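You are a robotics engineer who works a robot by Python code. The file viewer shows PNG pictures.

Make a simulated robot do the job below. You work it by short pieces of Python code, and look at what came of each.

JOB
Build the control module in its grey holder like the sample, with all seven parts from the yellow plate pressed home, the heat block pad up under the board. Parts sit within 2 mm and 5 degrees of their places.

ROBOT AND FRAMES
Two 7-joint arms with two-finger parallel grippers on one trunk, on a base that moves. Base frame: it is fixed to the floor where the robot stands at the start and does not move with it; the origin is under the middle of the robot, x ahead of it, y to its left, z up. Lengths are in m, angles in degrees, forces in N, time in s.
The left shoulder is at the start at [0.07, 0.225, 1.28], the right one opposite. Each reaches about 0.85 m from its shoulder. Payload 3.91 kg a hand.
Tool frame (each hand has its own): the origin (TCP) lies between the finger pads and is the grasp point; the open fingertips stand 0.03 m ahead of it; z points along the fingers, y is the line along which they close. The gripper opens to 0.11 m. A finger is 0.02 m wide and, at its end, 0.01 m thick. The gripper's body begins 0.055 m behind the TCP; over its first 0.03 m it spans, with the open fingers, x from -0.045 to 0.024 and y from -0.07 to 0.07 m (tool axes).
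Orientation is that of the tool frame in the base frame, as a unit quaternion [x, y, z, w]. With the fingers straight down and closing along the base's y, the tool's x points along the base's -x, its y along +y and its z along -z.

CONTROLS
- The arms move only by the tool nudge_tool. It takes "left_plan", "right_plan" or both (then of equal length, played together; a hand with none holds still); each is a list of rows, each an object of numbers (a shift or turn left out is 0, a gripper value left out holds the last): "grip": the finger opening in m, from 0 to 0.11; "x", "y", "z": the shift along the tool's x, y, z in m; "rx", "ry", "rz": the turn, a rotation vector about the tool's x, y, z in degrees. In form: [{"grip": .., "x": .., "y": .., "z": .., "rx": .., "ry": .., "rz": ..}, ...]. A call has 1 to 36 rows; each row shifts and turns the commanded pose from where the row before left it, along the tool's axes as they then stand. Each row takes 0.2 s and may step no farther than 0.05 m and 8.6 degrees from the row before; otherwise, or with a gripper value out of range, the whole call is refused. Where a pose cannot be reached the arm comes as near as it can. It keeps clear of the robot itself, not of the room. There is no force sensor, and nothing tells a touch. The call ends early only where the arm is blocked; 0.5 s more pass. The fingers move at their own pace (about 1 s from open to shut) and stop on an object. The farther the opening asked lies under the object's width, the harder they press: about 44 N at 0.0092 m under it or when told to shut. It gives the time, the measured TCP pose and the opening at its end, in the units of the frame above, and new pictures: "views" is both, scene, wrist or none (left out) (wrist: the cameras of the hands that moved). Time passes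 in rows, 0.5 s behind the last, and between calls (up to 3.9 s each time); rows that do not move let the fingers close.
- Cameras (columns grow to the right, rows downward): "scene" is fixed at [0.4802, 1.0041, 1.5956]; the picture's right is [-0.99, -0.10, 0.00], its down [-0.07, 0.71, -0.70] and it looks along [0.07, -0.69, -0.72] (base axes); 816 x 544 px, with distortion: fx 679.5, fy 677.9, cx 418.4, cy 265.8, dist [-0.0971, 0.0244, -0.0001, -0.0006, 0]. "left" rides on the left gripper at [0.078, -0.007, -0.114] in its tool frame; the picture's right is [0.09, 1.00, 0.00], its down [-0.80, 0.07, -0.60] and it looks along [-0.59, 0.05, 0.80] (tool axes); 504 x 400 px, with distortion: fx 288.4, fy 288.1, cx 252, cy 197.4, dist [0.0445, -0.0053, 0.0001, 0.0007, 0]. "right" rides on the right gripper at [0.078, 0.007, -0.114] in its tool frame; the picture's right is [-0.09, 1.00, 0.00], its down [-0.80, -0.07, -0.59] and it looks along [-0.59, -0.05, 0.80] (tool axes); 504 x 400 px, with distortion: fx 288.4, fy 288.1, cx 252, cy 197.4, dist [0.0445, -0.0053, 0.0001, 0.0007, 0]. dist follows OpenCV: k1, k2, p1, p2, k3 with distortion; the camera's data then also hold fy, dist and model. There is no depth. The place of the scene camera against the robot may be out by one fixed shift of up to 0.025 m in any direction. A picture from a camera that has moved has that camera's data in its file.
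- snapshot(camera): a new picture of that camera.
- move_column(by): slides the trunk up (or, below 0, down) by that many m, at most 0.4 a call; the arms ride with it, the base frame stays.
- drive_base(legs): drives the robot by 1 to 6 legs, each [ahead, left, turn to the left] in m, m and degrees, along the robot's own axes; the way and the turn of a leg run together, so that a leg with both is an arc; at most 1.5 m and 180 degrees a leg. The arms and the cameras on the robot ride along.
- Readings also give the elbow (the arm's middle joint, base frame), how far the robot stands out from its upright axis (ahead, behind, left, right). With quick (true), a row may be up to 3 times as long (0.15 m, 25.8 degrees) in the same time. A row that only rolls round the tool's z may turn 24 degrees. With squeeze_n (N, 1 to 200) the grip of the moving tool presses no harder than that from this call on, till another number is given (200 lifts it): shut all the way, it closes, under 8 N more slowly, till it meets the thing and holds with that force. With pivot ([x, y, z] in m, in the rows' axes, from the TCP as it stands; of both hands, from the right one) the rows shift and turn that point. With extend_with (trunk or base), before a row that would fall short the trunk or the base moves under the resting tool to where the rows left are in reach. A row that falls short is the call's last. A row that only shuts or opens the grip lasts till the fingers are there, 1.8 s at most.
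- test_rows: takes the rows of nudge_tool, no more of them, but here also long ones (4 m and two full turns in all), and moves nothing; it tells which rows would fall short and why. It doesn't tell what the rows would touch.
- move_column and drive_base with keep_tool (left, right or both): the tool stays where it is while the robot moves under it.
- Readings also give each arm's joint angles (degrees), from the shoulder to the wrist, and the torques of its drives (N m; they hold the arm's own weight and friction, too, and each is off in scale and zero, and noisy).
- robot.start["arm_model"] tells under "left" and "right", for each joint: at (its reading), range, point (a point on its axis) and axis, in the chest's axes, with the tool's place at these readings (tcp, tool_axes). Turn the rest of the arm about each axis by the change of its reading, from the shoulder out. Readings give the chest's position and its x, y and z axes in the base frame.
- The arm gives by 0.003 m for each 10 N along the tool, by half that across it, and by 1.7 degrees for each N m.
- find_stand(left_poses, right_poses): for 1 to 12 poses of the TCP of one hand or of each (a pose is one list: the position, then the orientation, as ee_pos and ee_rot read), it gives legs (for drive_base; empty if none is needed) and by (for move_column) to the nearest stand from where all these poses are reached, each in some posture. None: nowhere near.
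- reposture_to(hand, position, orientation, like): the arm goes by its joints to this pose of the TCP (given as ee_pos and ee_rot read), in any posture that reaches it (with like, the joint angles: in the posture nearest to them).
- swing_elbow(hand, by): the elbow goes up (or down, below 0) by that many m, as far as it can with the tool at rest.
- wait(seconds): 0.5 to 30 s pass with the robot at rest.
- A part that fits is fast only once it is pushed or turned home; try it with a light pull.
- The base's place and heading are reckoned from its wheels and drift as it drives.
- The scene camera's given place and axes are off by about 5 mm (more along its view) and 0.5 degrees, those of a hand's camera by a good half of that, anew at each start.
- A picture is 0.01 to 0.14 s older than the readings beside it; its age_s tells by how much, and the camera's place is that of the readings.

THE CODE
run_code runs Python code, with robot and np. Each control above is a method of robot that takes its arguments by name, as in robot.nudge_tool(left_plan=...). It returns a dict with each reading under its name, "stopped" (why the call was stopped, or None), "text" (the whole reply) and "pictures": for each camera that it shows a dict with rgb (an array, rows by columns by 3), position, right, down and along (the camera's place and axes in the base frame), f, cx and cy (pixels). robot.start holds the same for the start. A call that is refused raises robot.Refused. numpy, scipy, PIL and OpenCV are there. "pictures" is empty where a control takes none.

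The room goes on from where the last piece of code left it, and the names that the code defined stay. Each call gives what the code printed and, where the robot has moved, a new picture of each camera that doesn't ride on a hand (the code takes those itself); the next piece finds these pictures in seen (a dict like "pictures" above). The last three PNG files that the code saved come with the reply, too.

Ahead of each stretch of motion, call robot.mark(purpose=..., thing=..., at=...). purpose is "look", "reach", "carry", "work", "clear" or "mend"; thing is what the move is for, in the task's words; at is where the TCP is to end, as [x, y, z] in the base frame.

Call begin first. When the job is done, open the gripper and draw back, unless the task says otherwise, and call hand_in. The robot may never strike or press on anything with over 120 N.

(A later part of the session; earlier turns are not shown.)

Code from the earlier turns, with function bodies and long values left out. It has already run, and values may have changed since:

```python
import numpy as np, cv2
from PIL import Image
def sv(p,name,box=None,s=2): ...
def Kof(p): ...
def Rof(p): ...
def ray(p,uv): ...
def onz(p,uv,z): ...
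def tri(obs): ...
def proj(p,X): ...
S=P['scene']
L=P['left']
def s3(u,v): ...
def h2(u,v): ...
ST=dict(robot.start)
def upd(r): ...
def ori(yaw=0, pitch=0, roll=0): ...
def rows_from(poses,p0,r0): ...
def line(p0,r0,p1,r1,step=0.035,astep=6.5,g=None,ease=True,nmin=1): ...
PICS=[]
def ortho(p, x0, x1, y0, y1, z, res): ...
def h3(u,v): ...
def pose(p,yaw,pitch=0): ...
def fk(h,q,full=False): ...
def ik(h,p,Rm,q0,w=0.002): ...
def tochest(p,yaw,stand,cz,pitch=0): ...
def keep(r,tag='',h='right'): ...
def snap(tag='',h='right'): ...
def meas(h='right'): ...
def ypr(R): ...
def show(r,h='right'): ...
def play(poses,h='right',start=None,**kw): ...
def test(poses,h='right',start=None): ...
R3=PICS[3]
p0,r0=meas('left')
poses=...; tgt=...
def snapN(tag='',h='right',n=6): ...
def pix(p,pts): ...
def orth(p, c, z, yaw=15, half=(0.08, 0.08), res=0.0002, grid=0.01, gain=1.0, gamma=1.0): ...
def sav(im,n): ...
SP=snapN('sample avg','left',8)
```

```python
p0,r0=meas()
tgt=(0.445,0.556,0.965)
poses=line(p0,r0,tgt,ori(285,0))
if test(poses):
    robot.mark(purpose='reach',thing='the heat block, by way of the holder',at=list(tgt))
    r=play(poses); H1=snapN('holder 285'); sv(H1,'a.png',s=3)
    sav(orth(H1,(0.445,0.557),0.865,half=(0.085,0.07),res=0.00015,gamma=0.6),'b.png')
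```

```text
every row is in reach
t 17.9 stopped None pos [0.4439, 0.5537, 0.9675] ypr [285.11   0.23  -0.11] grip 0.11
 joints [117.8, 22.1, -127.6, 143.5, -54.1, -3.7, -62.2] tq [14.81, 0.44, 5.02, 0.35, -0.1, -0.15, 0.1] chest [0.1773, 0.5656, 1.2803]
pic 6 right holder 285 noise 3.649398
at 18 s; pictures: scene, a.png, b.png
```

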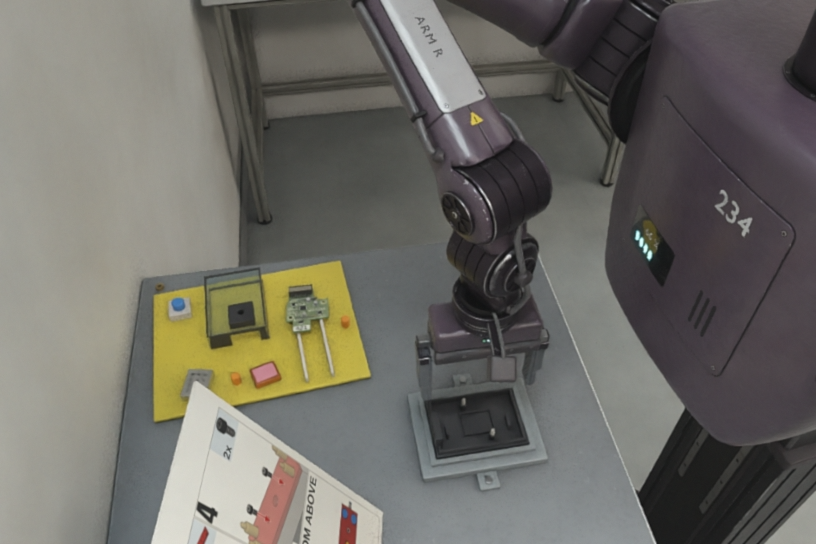

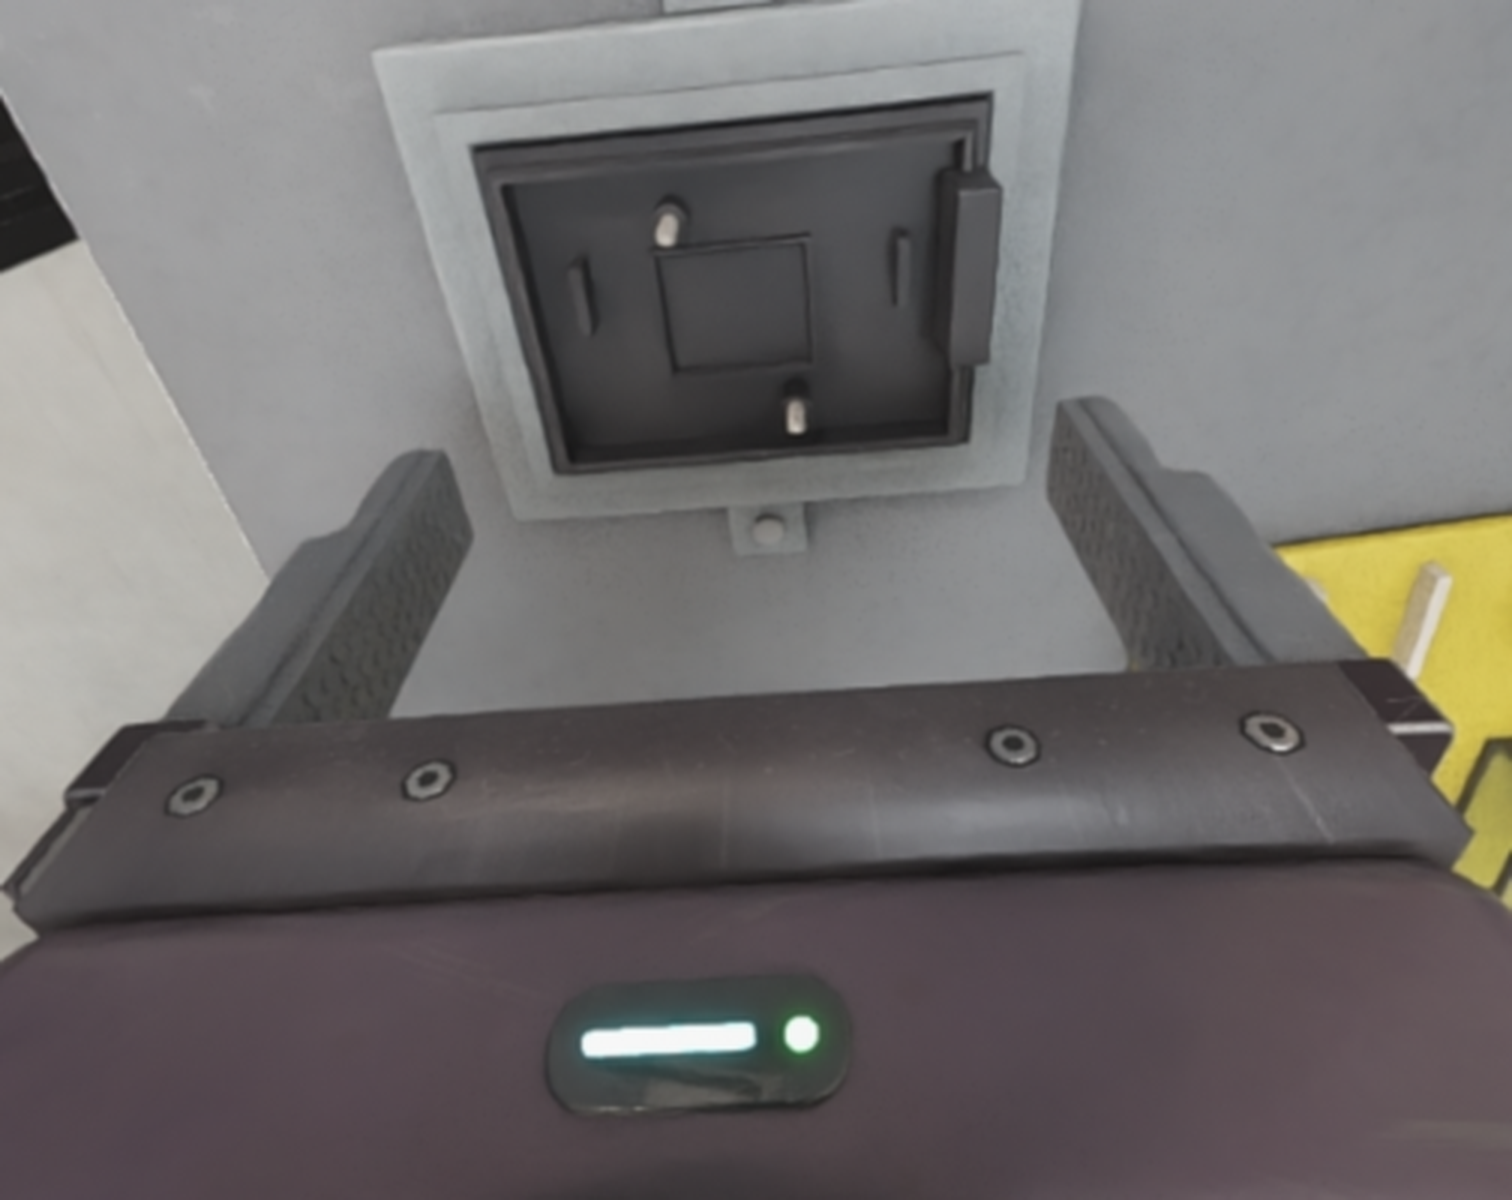

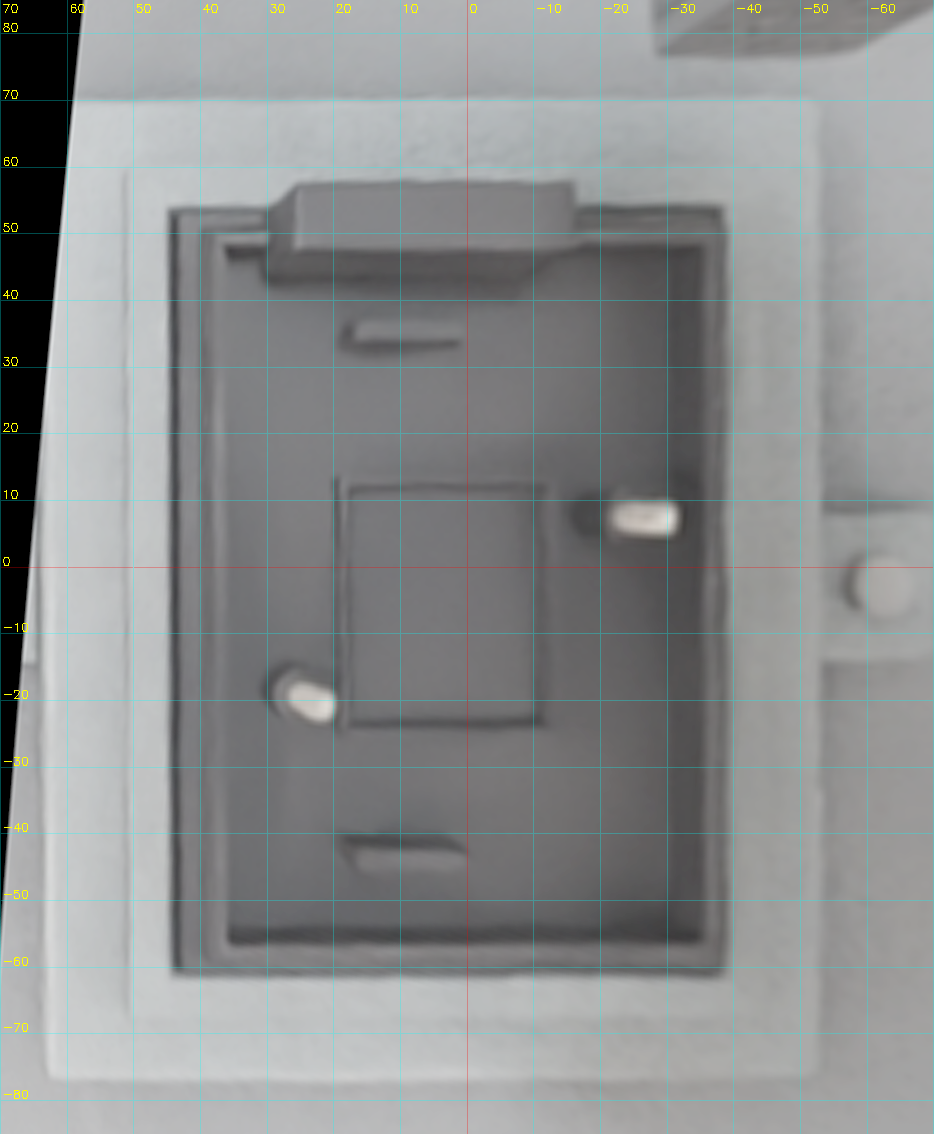

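```python
robot.mark(purpose='reach',thing='the heat block',at=[0.725,0.505,0.955])
r=upd(robot.move_column(by=0.07)); show(r)
H2=snapN('holder up')
p0,r0=meas()
tgt=(0.725,0.500,0.965)
poses=line(p0,r0,tgt,ori(295,0))
if test(poses):
    r=play(poses); B1=snapN('block 295'); sv(B1,'a.png',s=3)
    sav(orth(B1,(0.745,0.505),0.862,half=(0.09,0.07),res=0.00015),'b.png')
```

```text
t 19.4 stopped None pos [0.4458, 0.5555, 1.0363] ypr [285.11   0.14  -0.18] grip 0.11
 joints [117.9, 22.1, -127.6, 143.5, -54.1, -3.6, -62.2] tq [14.82, 0.51, 5.0, 0.6, -0.14, -0.03, 0.1] chest [0.178, 0.5667, 1.3478]
pic 7 right holder up noise 3.030531
every row is in reach
t 22.0 stopped None pos [0.7256, 0.4985, 0.9664] ypr [294.75  -0.06   0.1 ] grip 0.11
 joints [99.4, 44.7, -125.9, 94.5, -59.9, 4.2, -134.5] tq [21.57, -0.39, 7.52, -1.06, 0.08, -0.16, 0.1] chest [0.1793, 0.5653, 1.3465]
pic 8 right block 295 noise 2.6279283
at 22 s; pictures: scene, a.png, b.png
```

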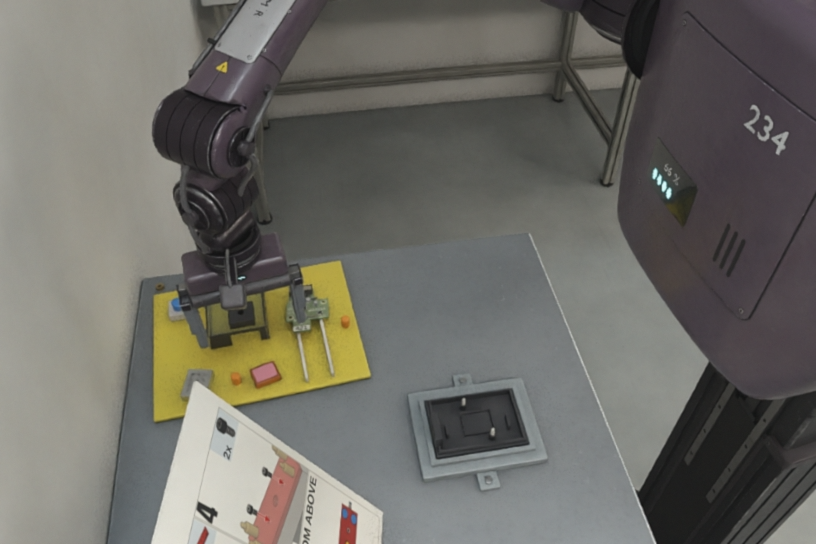

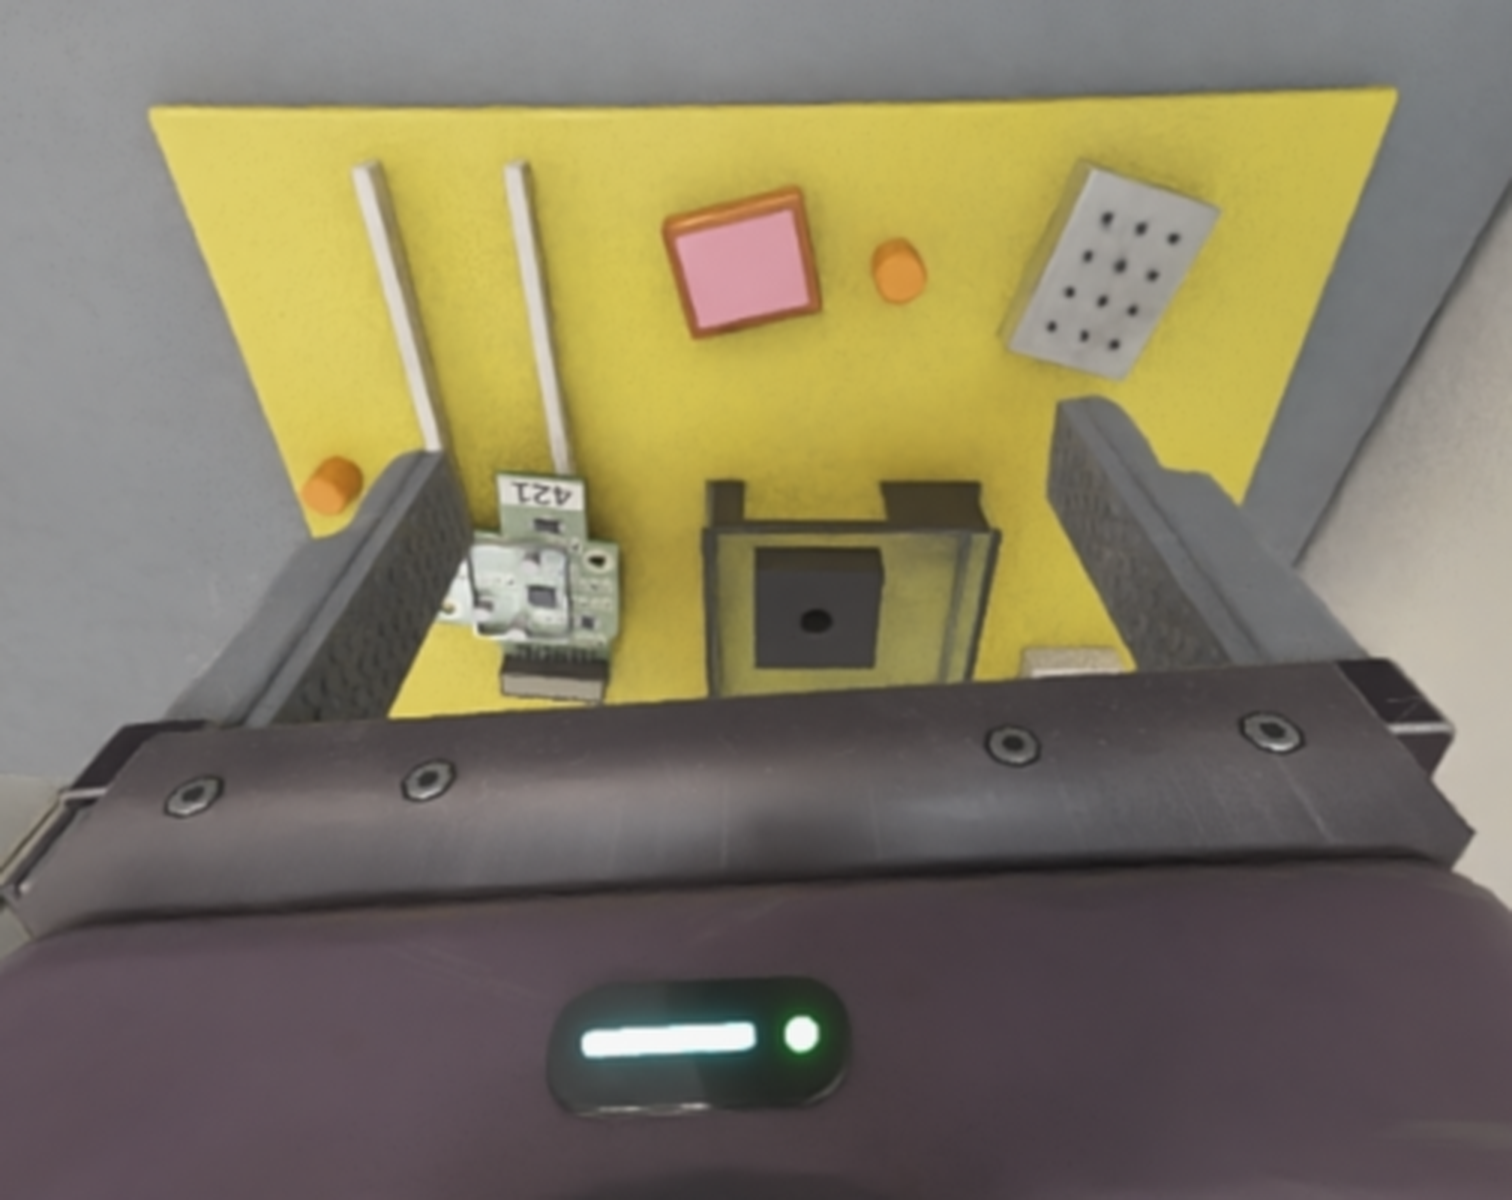

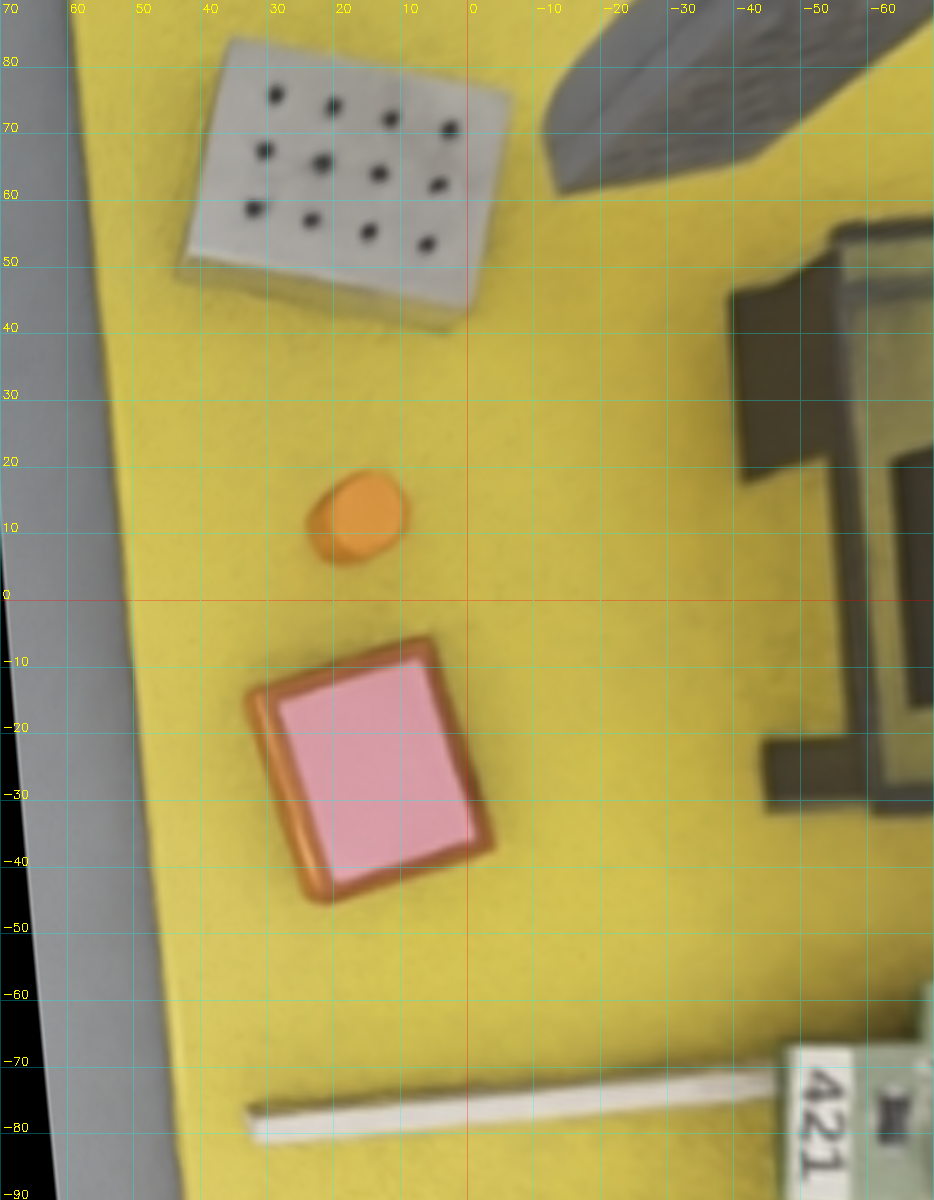

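```python
def zoom(p,box,s=8,gamma=1.0,pts=None,lines=None,tick=10,gain=1.0):
    im=p['rgb'] if isinstance(p,dict) else p
    x0,y0,x1,y1=box
    M=np.array([[1/s,0,x0],[0,1/s,y0]],float)   # out (X,Y) -> source (x0+X/s, y0+Y/s)
    o=cv2.warpAffine(im,M,(int((x1-x0)*s),int((y1-y0)*s)),flags=cv2.INTER_LANCZOS4|cv2.WARP_INVERSE_MAP)
    o=np.clip(255*(o/255.*gain)**gamma,0,255).astype('u1').copy()
    for x in range(int(np.ceil(x0/tick))*tick,int(x1),tick):
        X=int((x-x0)*s);cv2.line(o,(X,0),(X,8),(255,255,0),1);cv2.putText(o,str(x),(X+2,20),0,0.4,(255,0,255))
    for y in range(int(np.ceil(y0/tick))*tick,int(y1),tick):
        Y=int((y-y0)*s);cv2.line(o,(0,Y),(8,Y),(255,255,0),1);cv2.putText(o,str(y),(10,Y+4),0,0.4,(255,0,255))
    if pts is not None:
        for u,v in pts: cv2.drawMarker(o,(int(round((u-x0)*s)),int(round((v-y0)*s))),(255,0,0),cv2.MARKER_CROSS,9,1)
    if lines is not None:
        for i,ln in enumerate(lines):
            a=((np.array(ln)-[x0,y0])*s*16).round().astype(np.int32)
            cv2.polylines(o,[a],False,[(0,255,0),(255,0,0),(0,255,255),(255,0,255),(255,255,0)][i%5],1,cv2.LINE_AA,4)
    return o
S0=S
SA=snapN(h='scene',n=8)
sav(zoom(H2,(160,0,340,140),8,0.7),'a.png')
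sav(zoom(R3,(0,0,260,240),5,1),'b.png')
sav(zoom(H1,(140,15,350,175),7,0.6),'c.png')
```

```text
at 22 s; pictures: a.png, b.png, c.png
```

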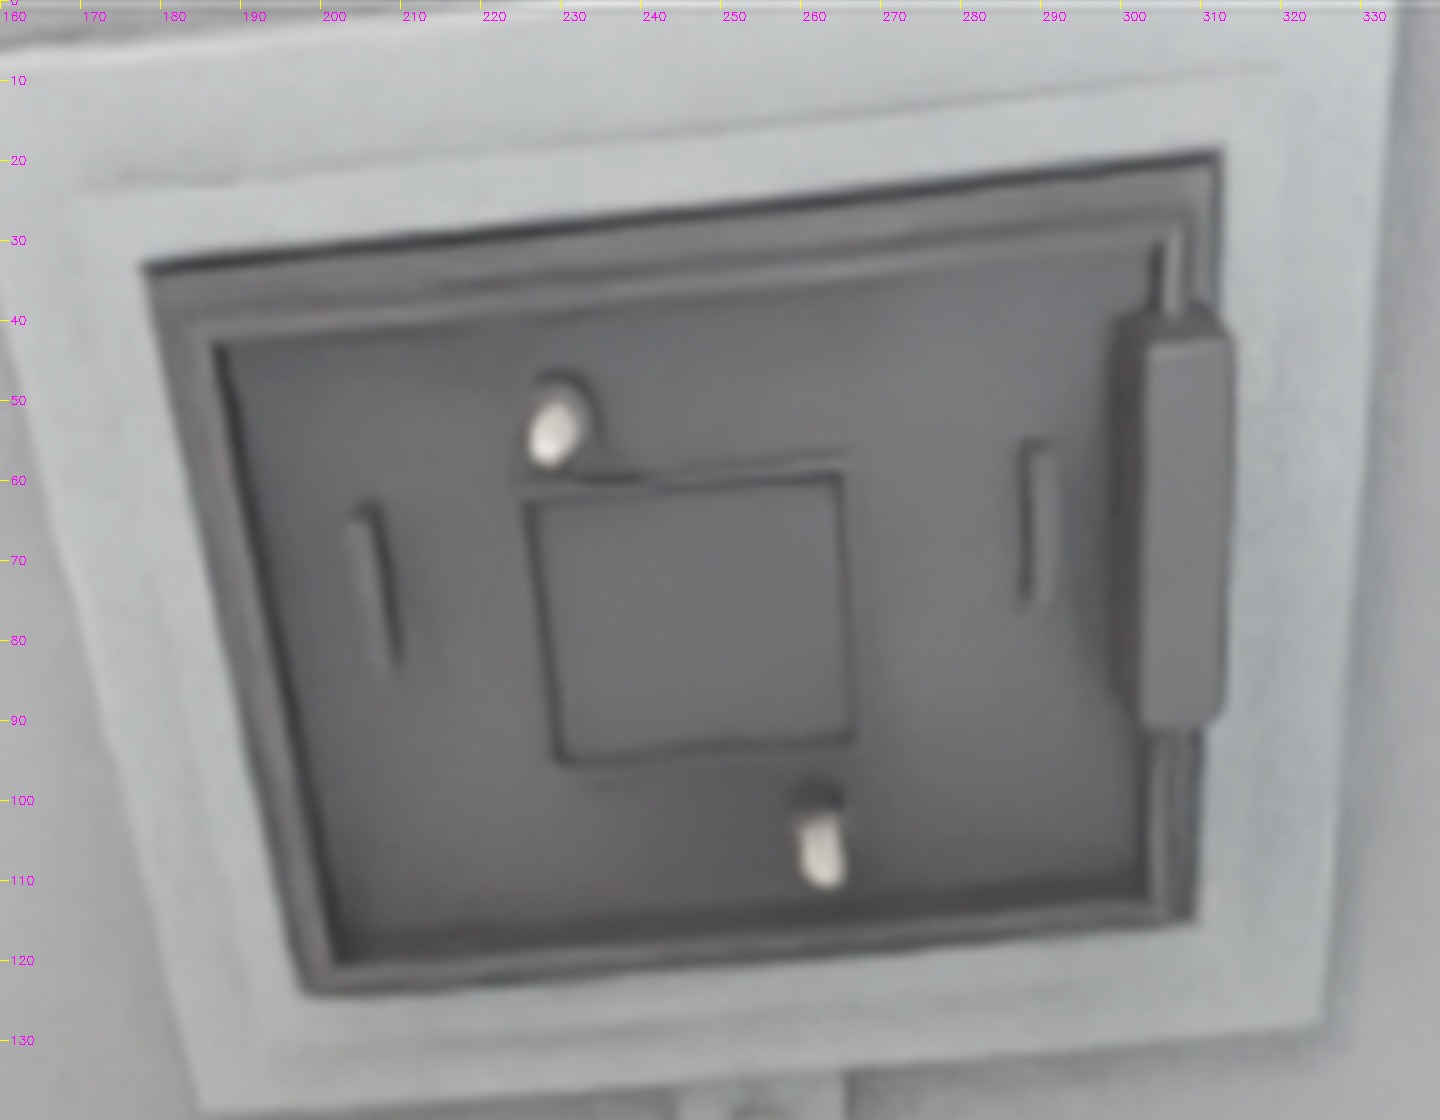

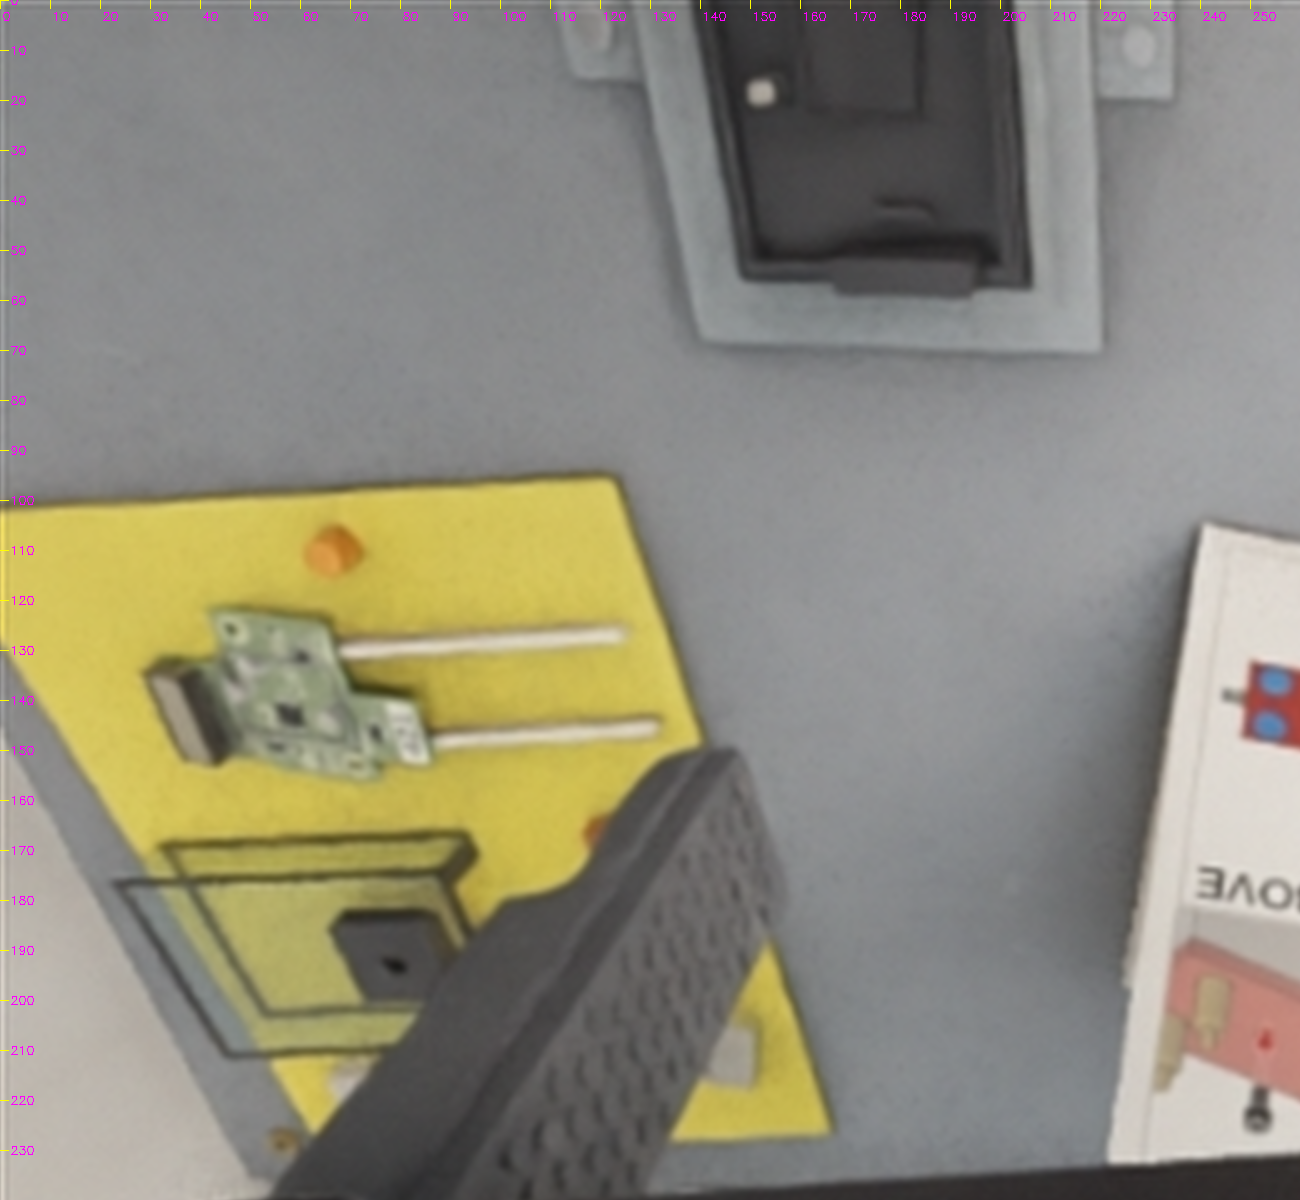

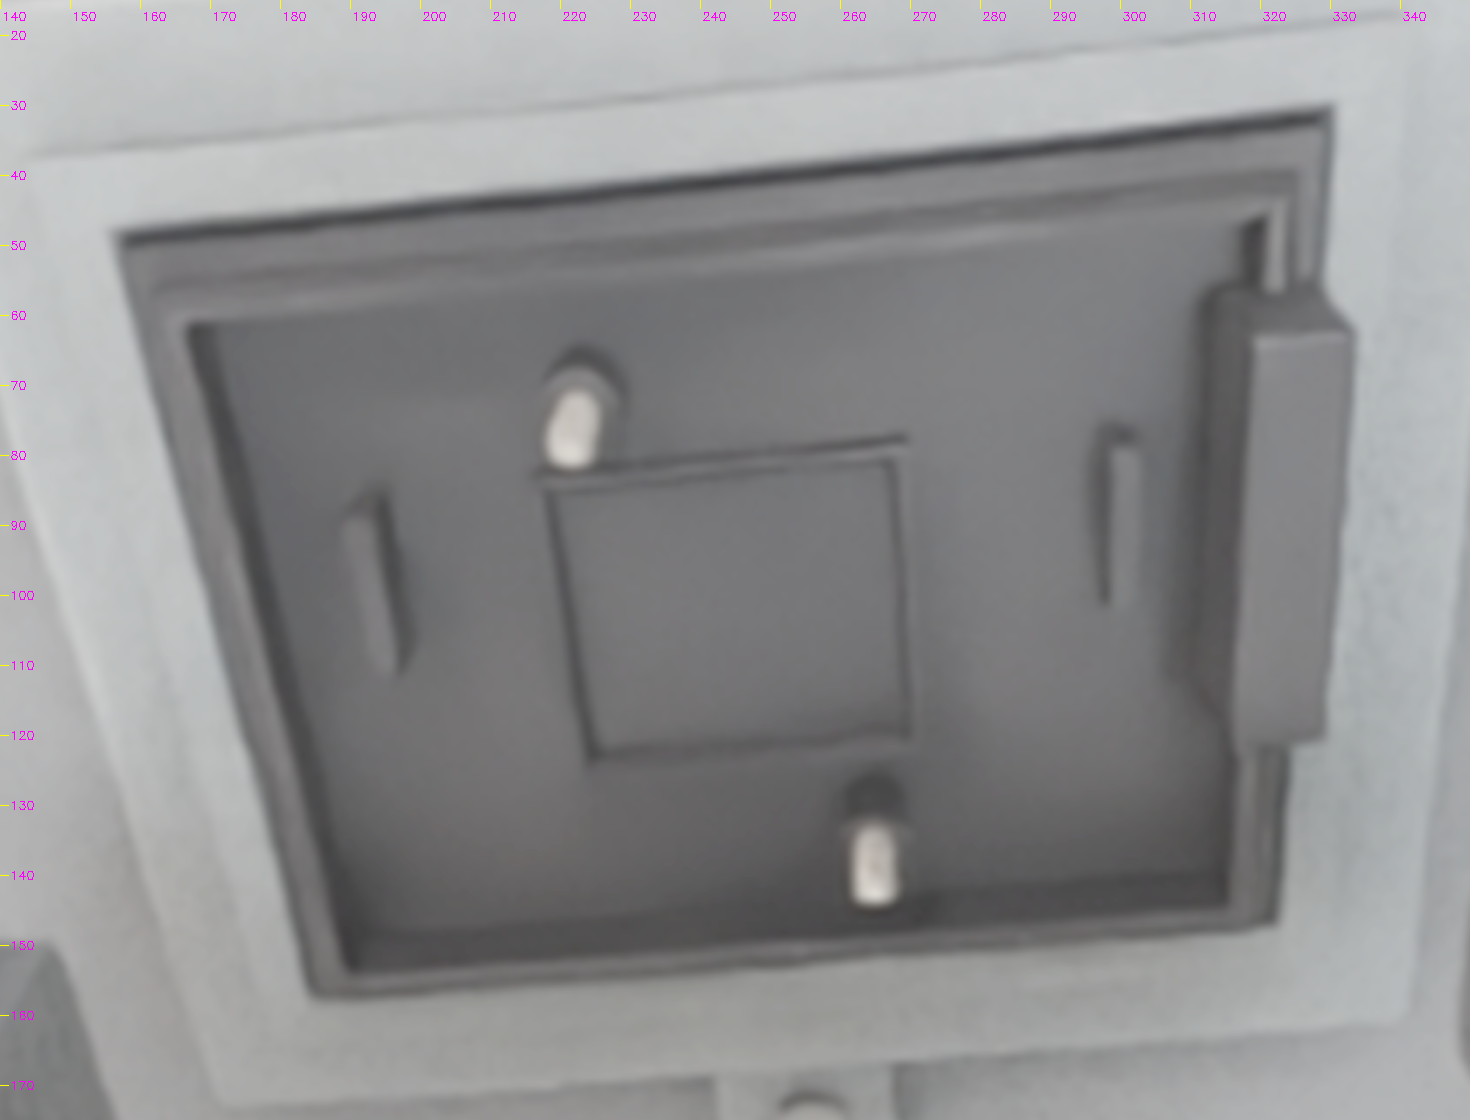

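```python
sav(zoom(B1,(30,15,260,245),6,1),'a.png')
sav(zoom(B1,(240,15,480,245),6,1),'b.png')
sav(np.vstack([zoom(SA,(145,255,380,430),6,1)[:, :1400], zoom(SA,(395,365,570,500),8,0.7)]),'c.png')
```

```text
at 22 s; pictures: a.png, b.png
```

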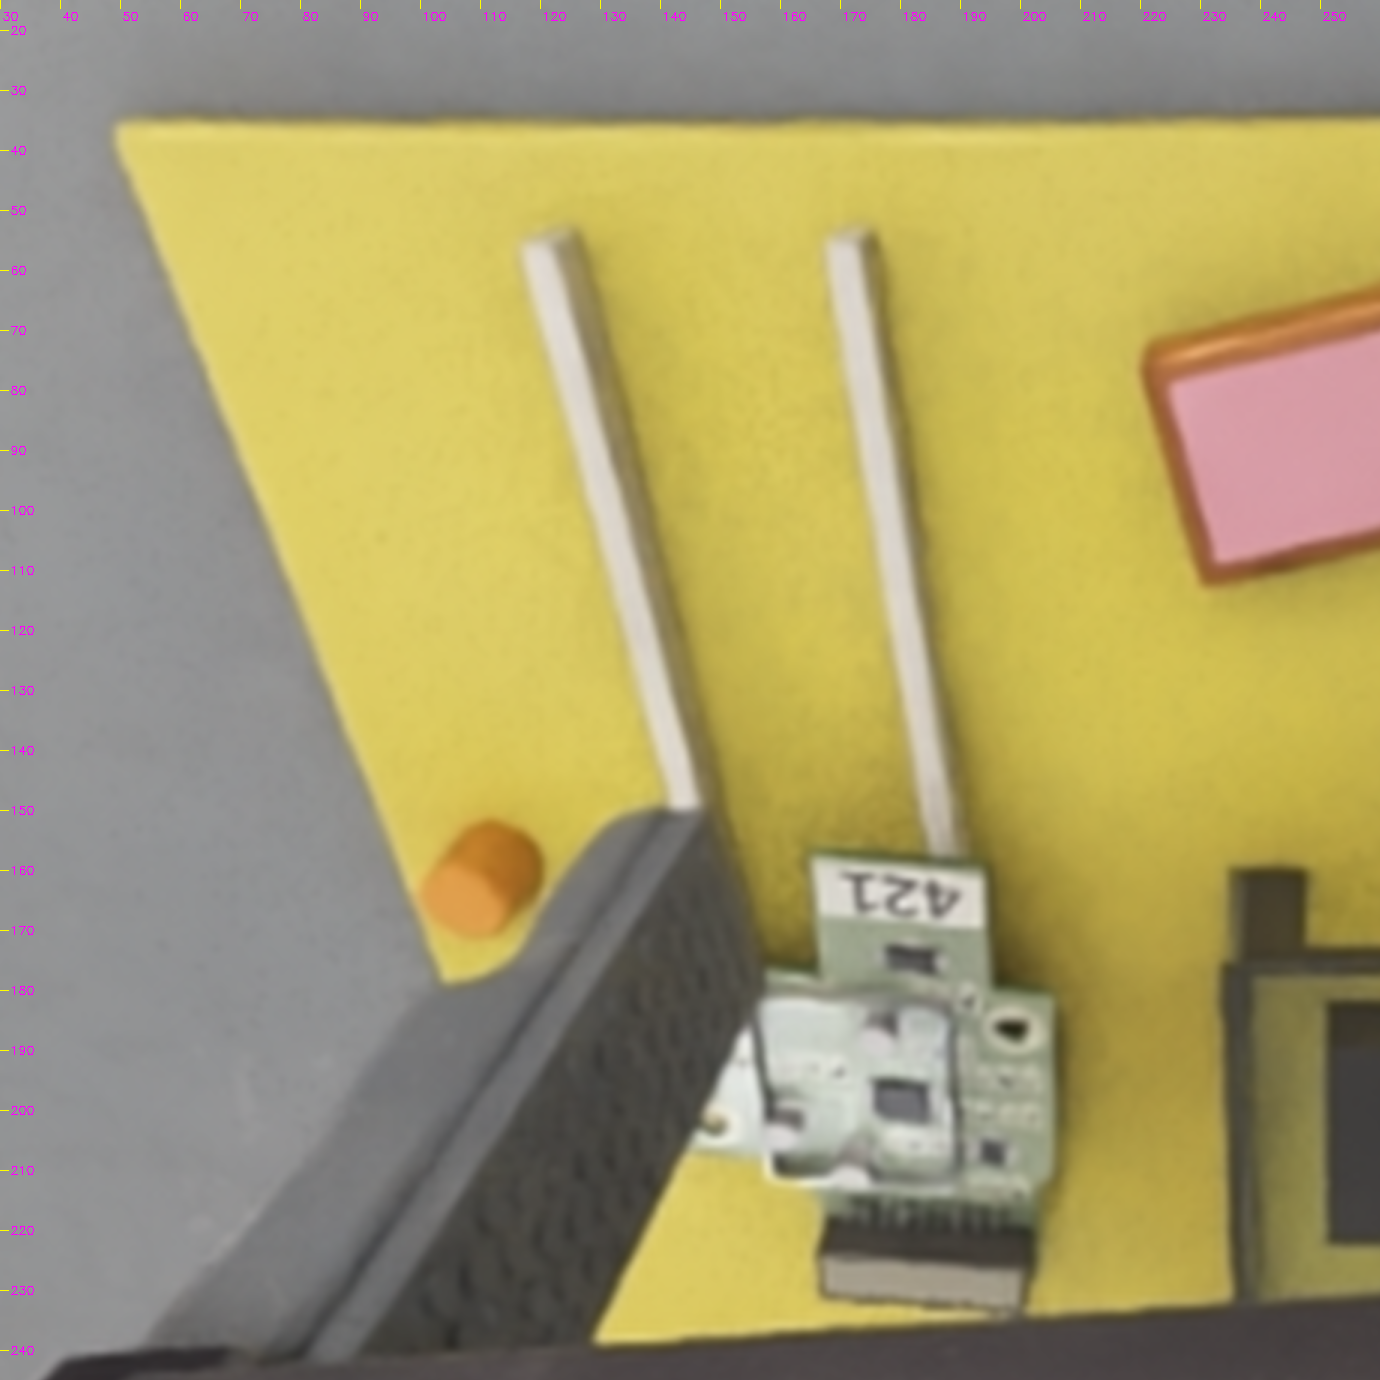

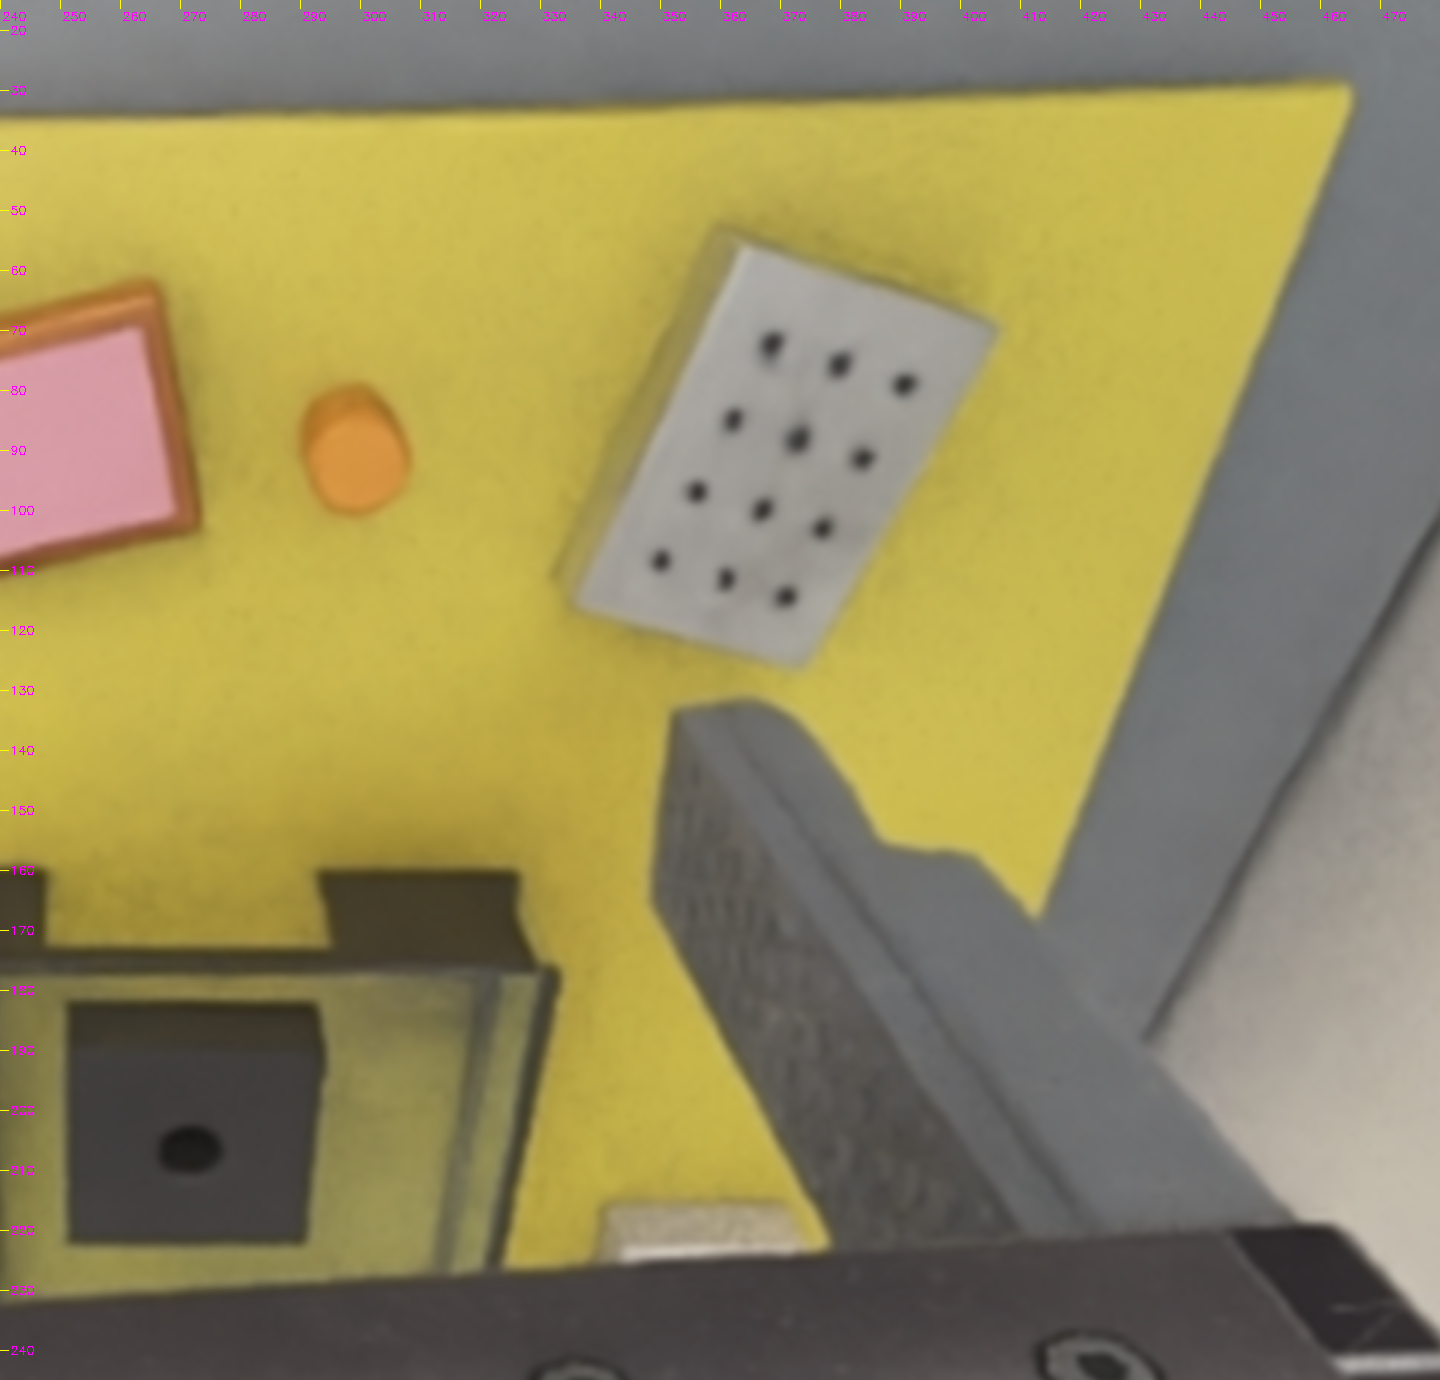

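```python
sav(zoom(SA,(145,255,380,430),6,1),'a.png'); sav(zoom(SA,(395,365,570,500),8,0.7),'b.png')
sav(zoom(H1,(110,0,380,200),5.5,1),'c.png')
```

```text
at 22 s; pictures: a.png, b.png, c.png
```

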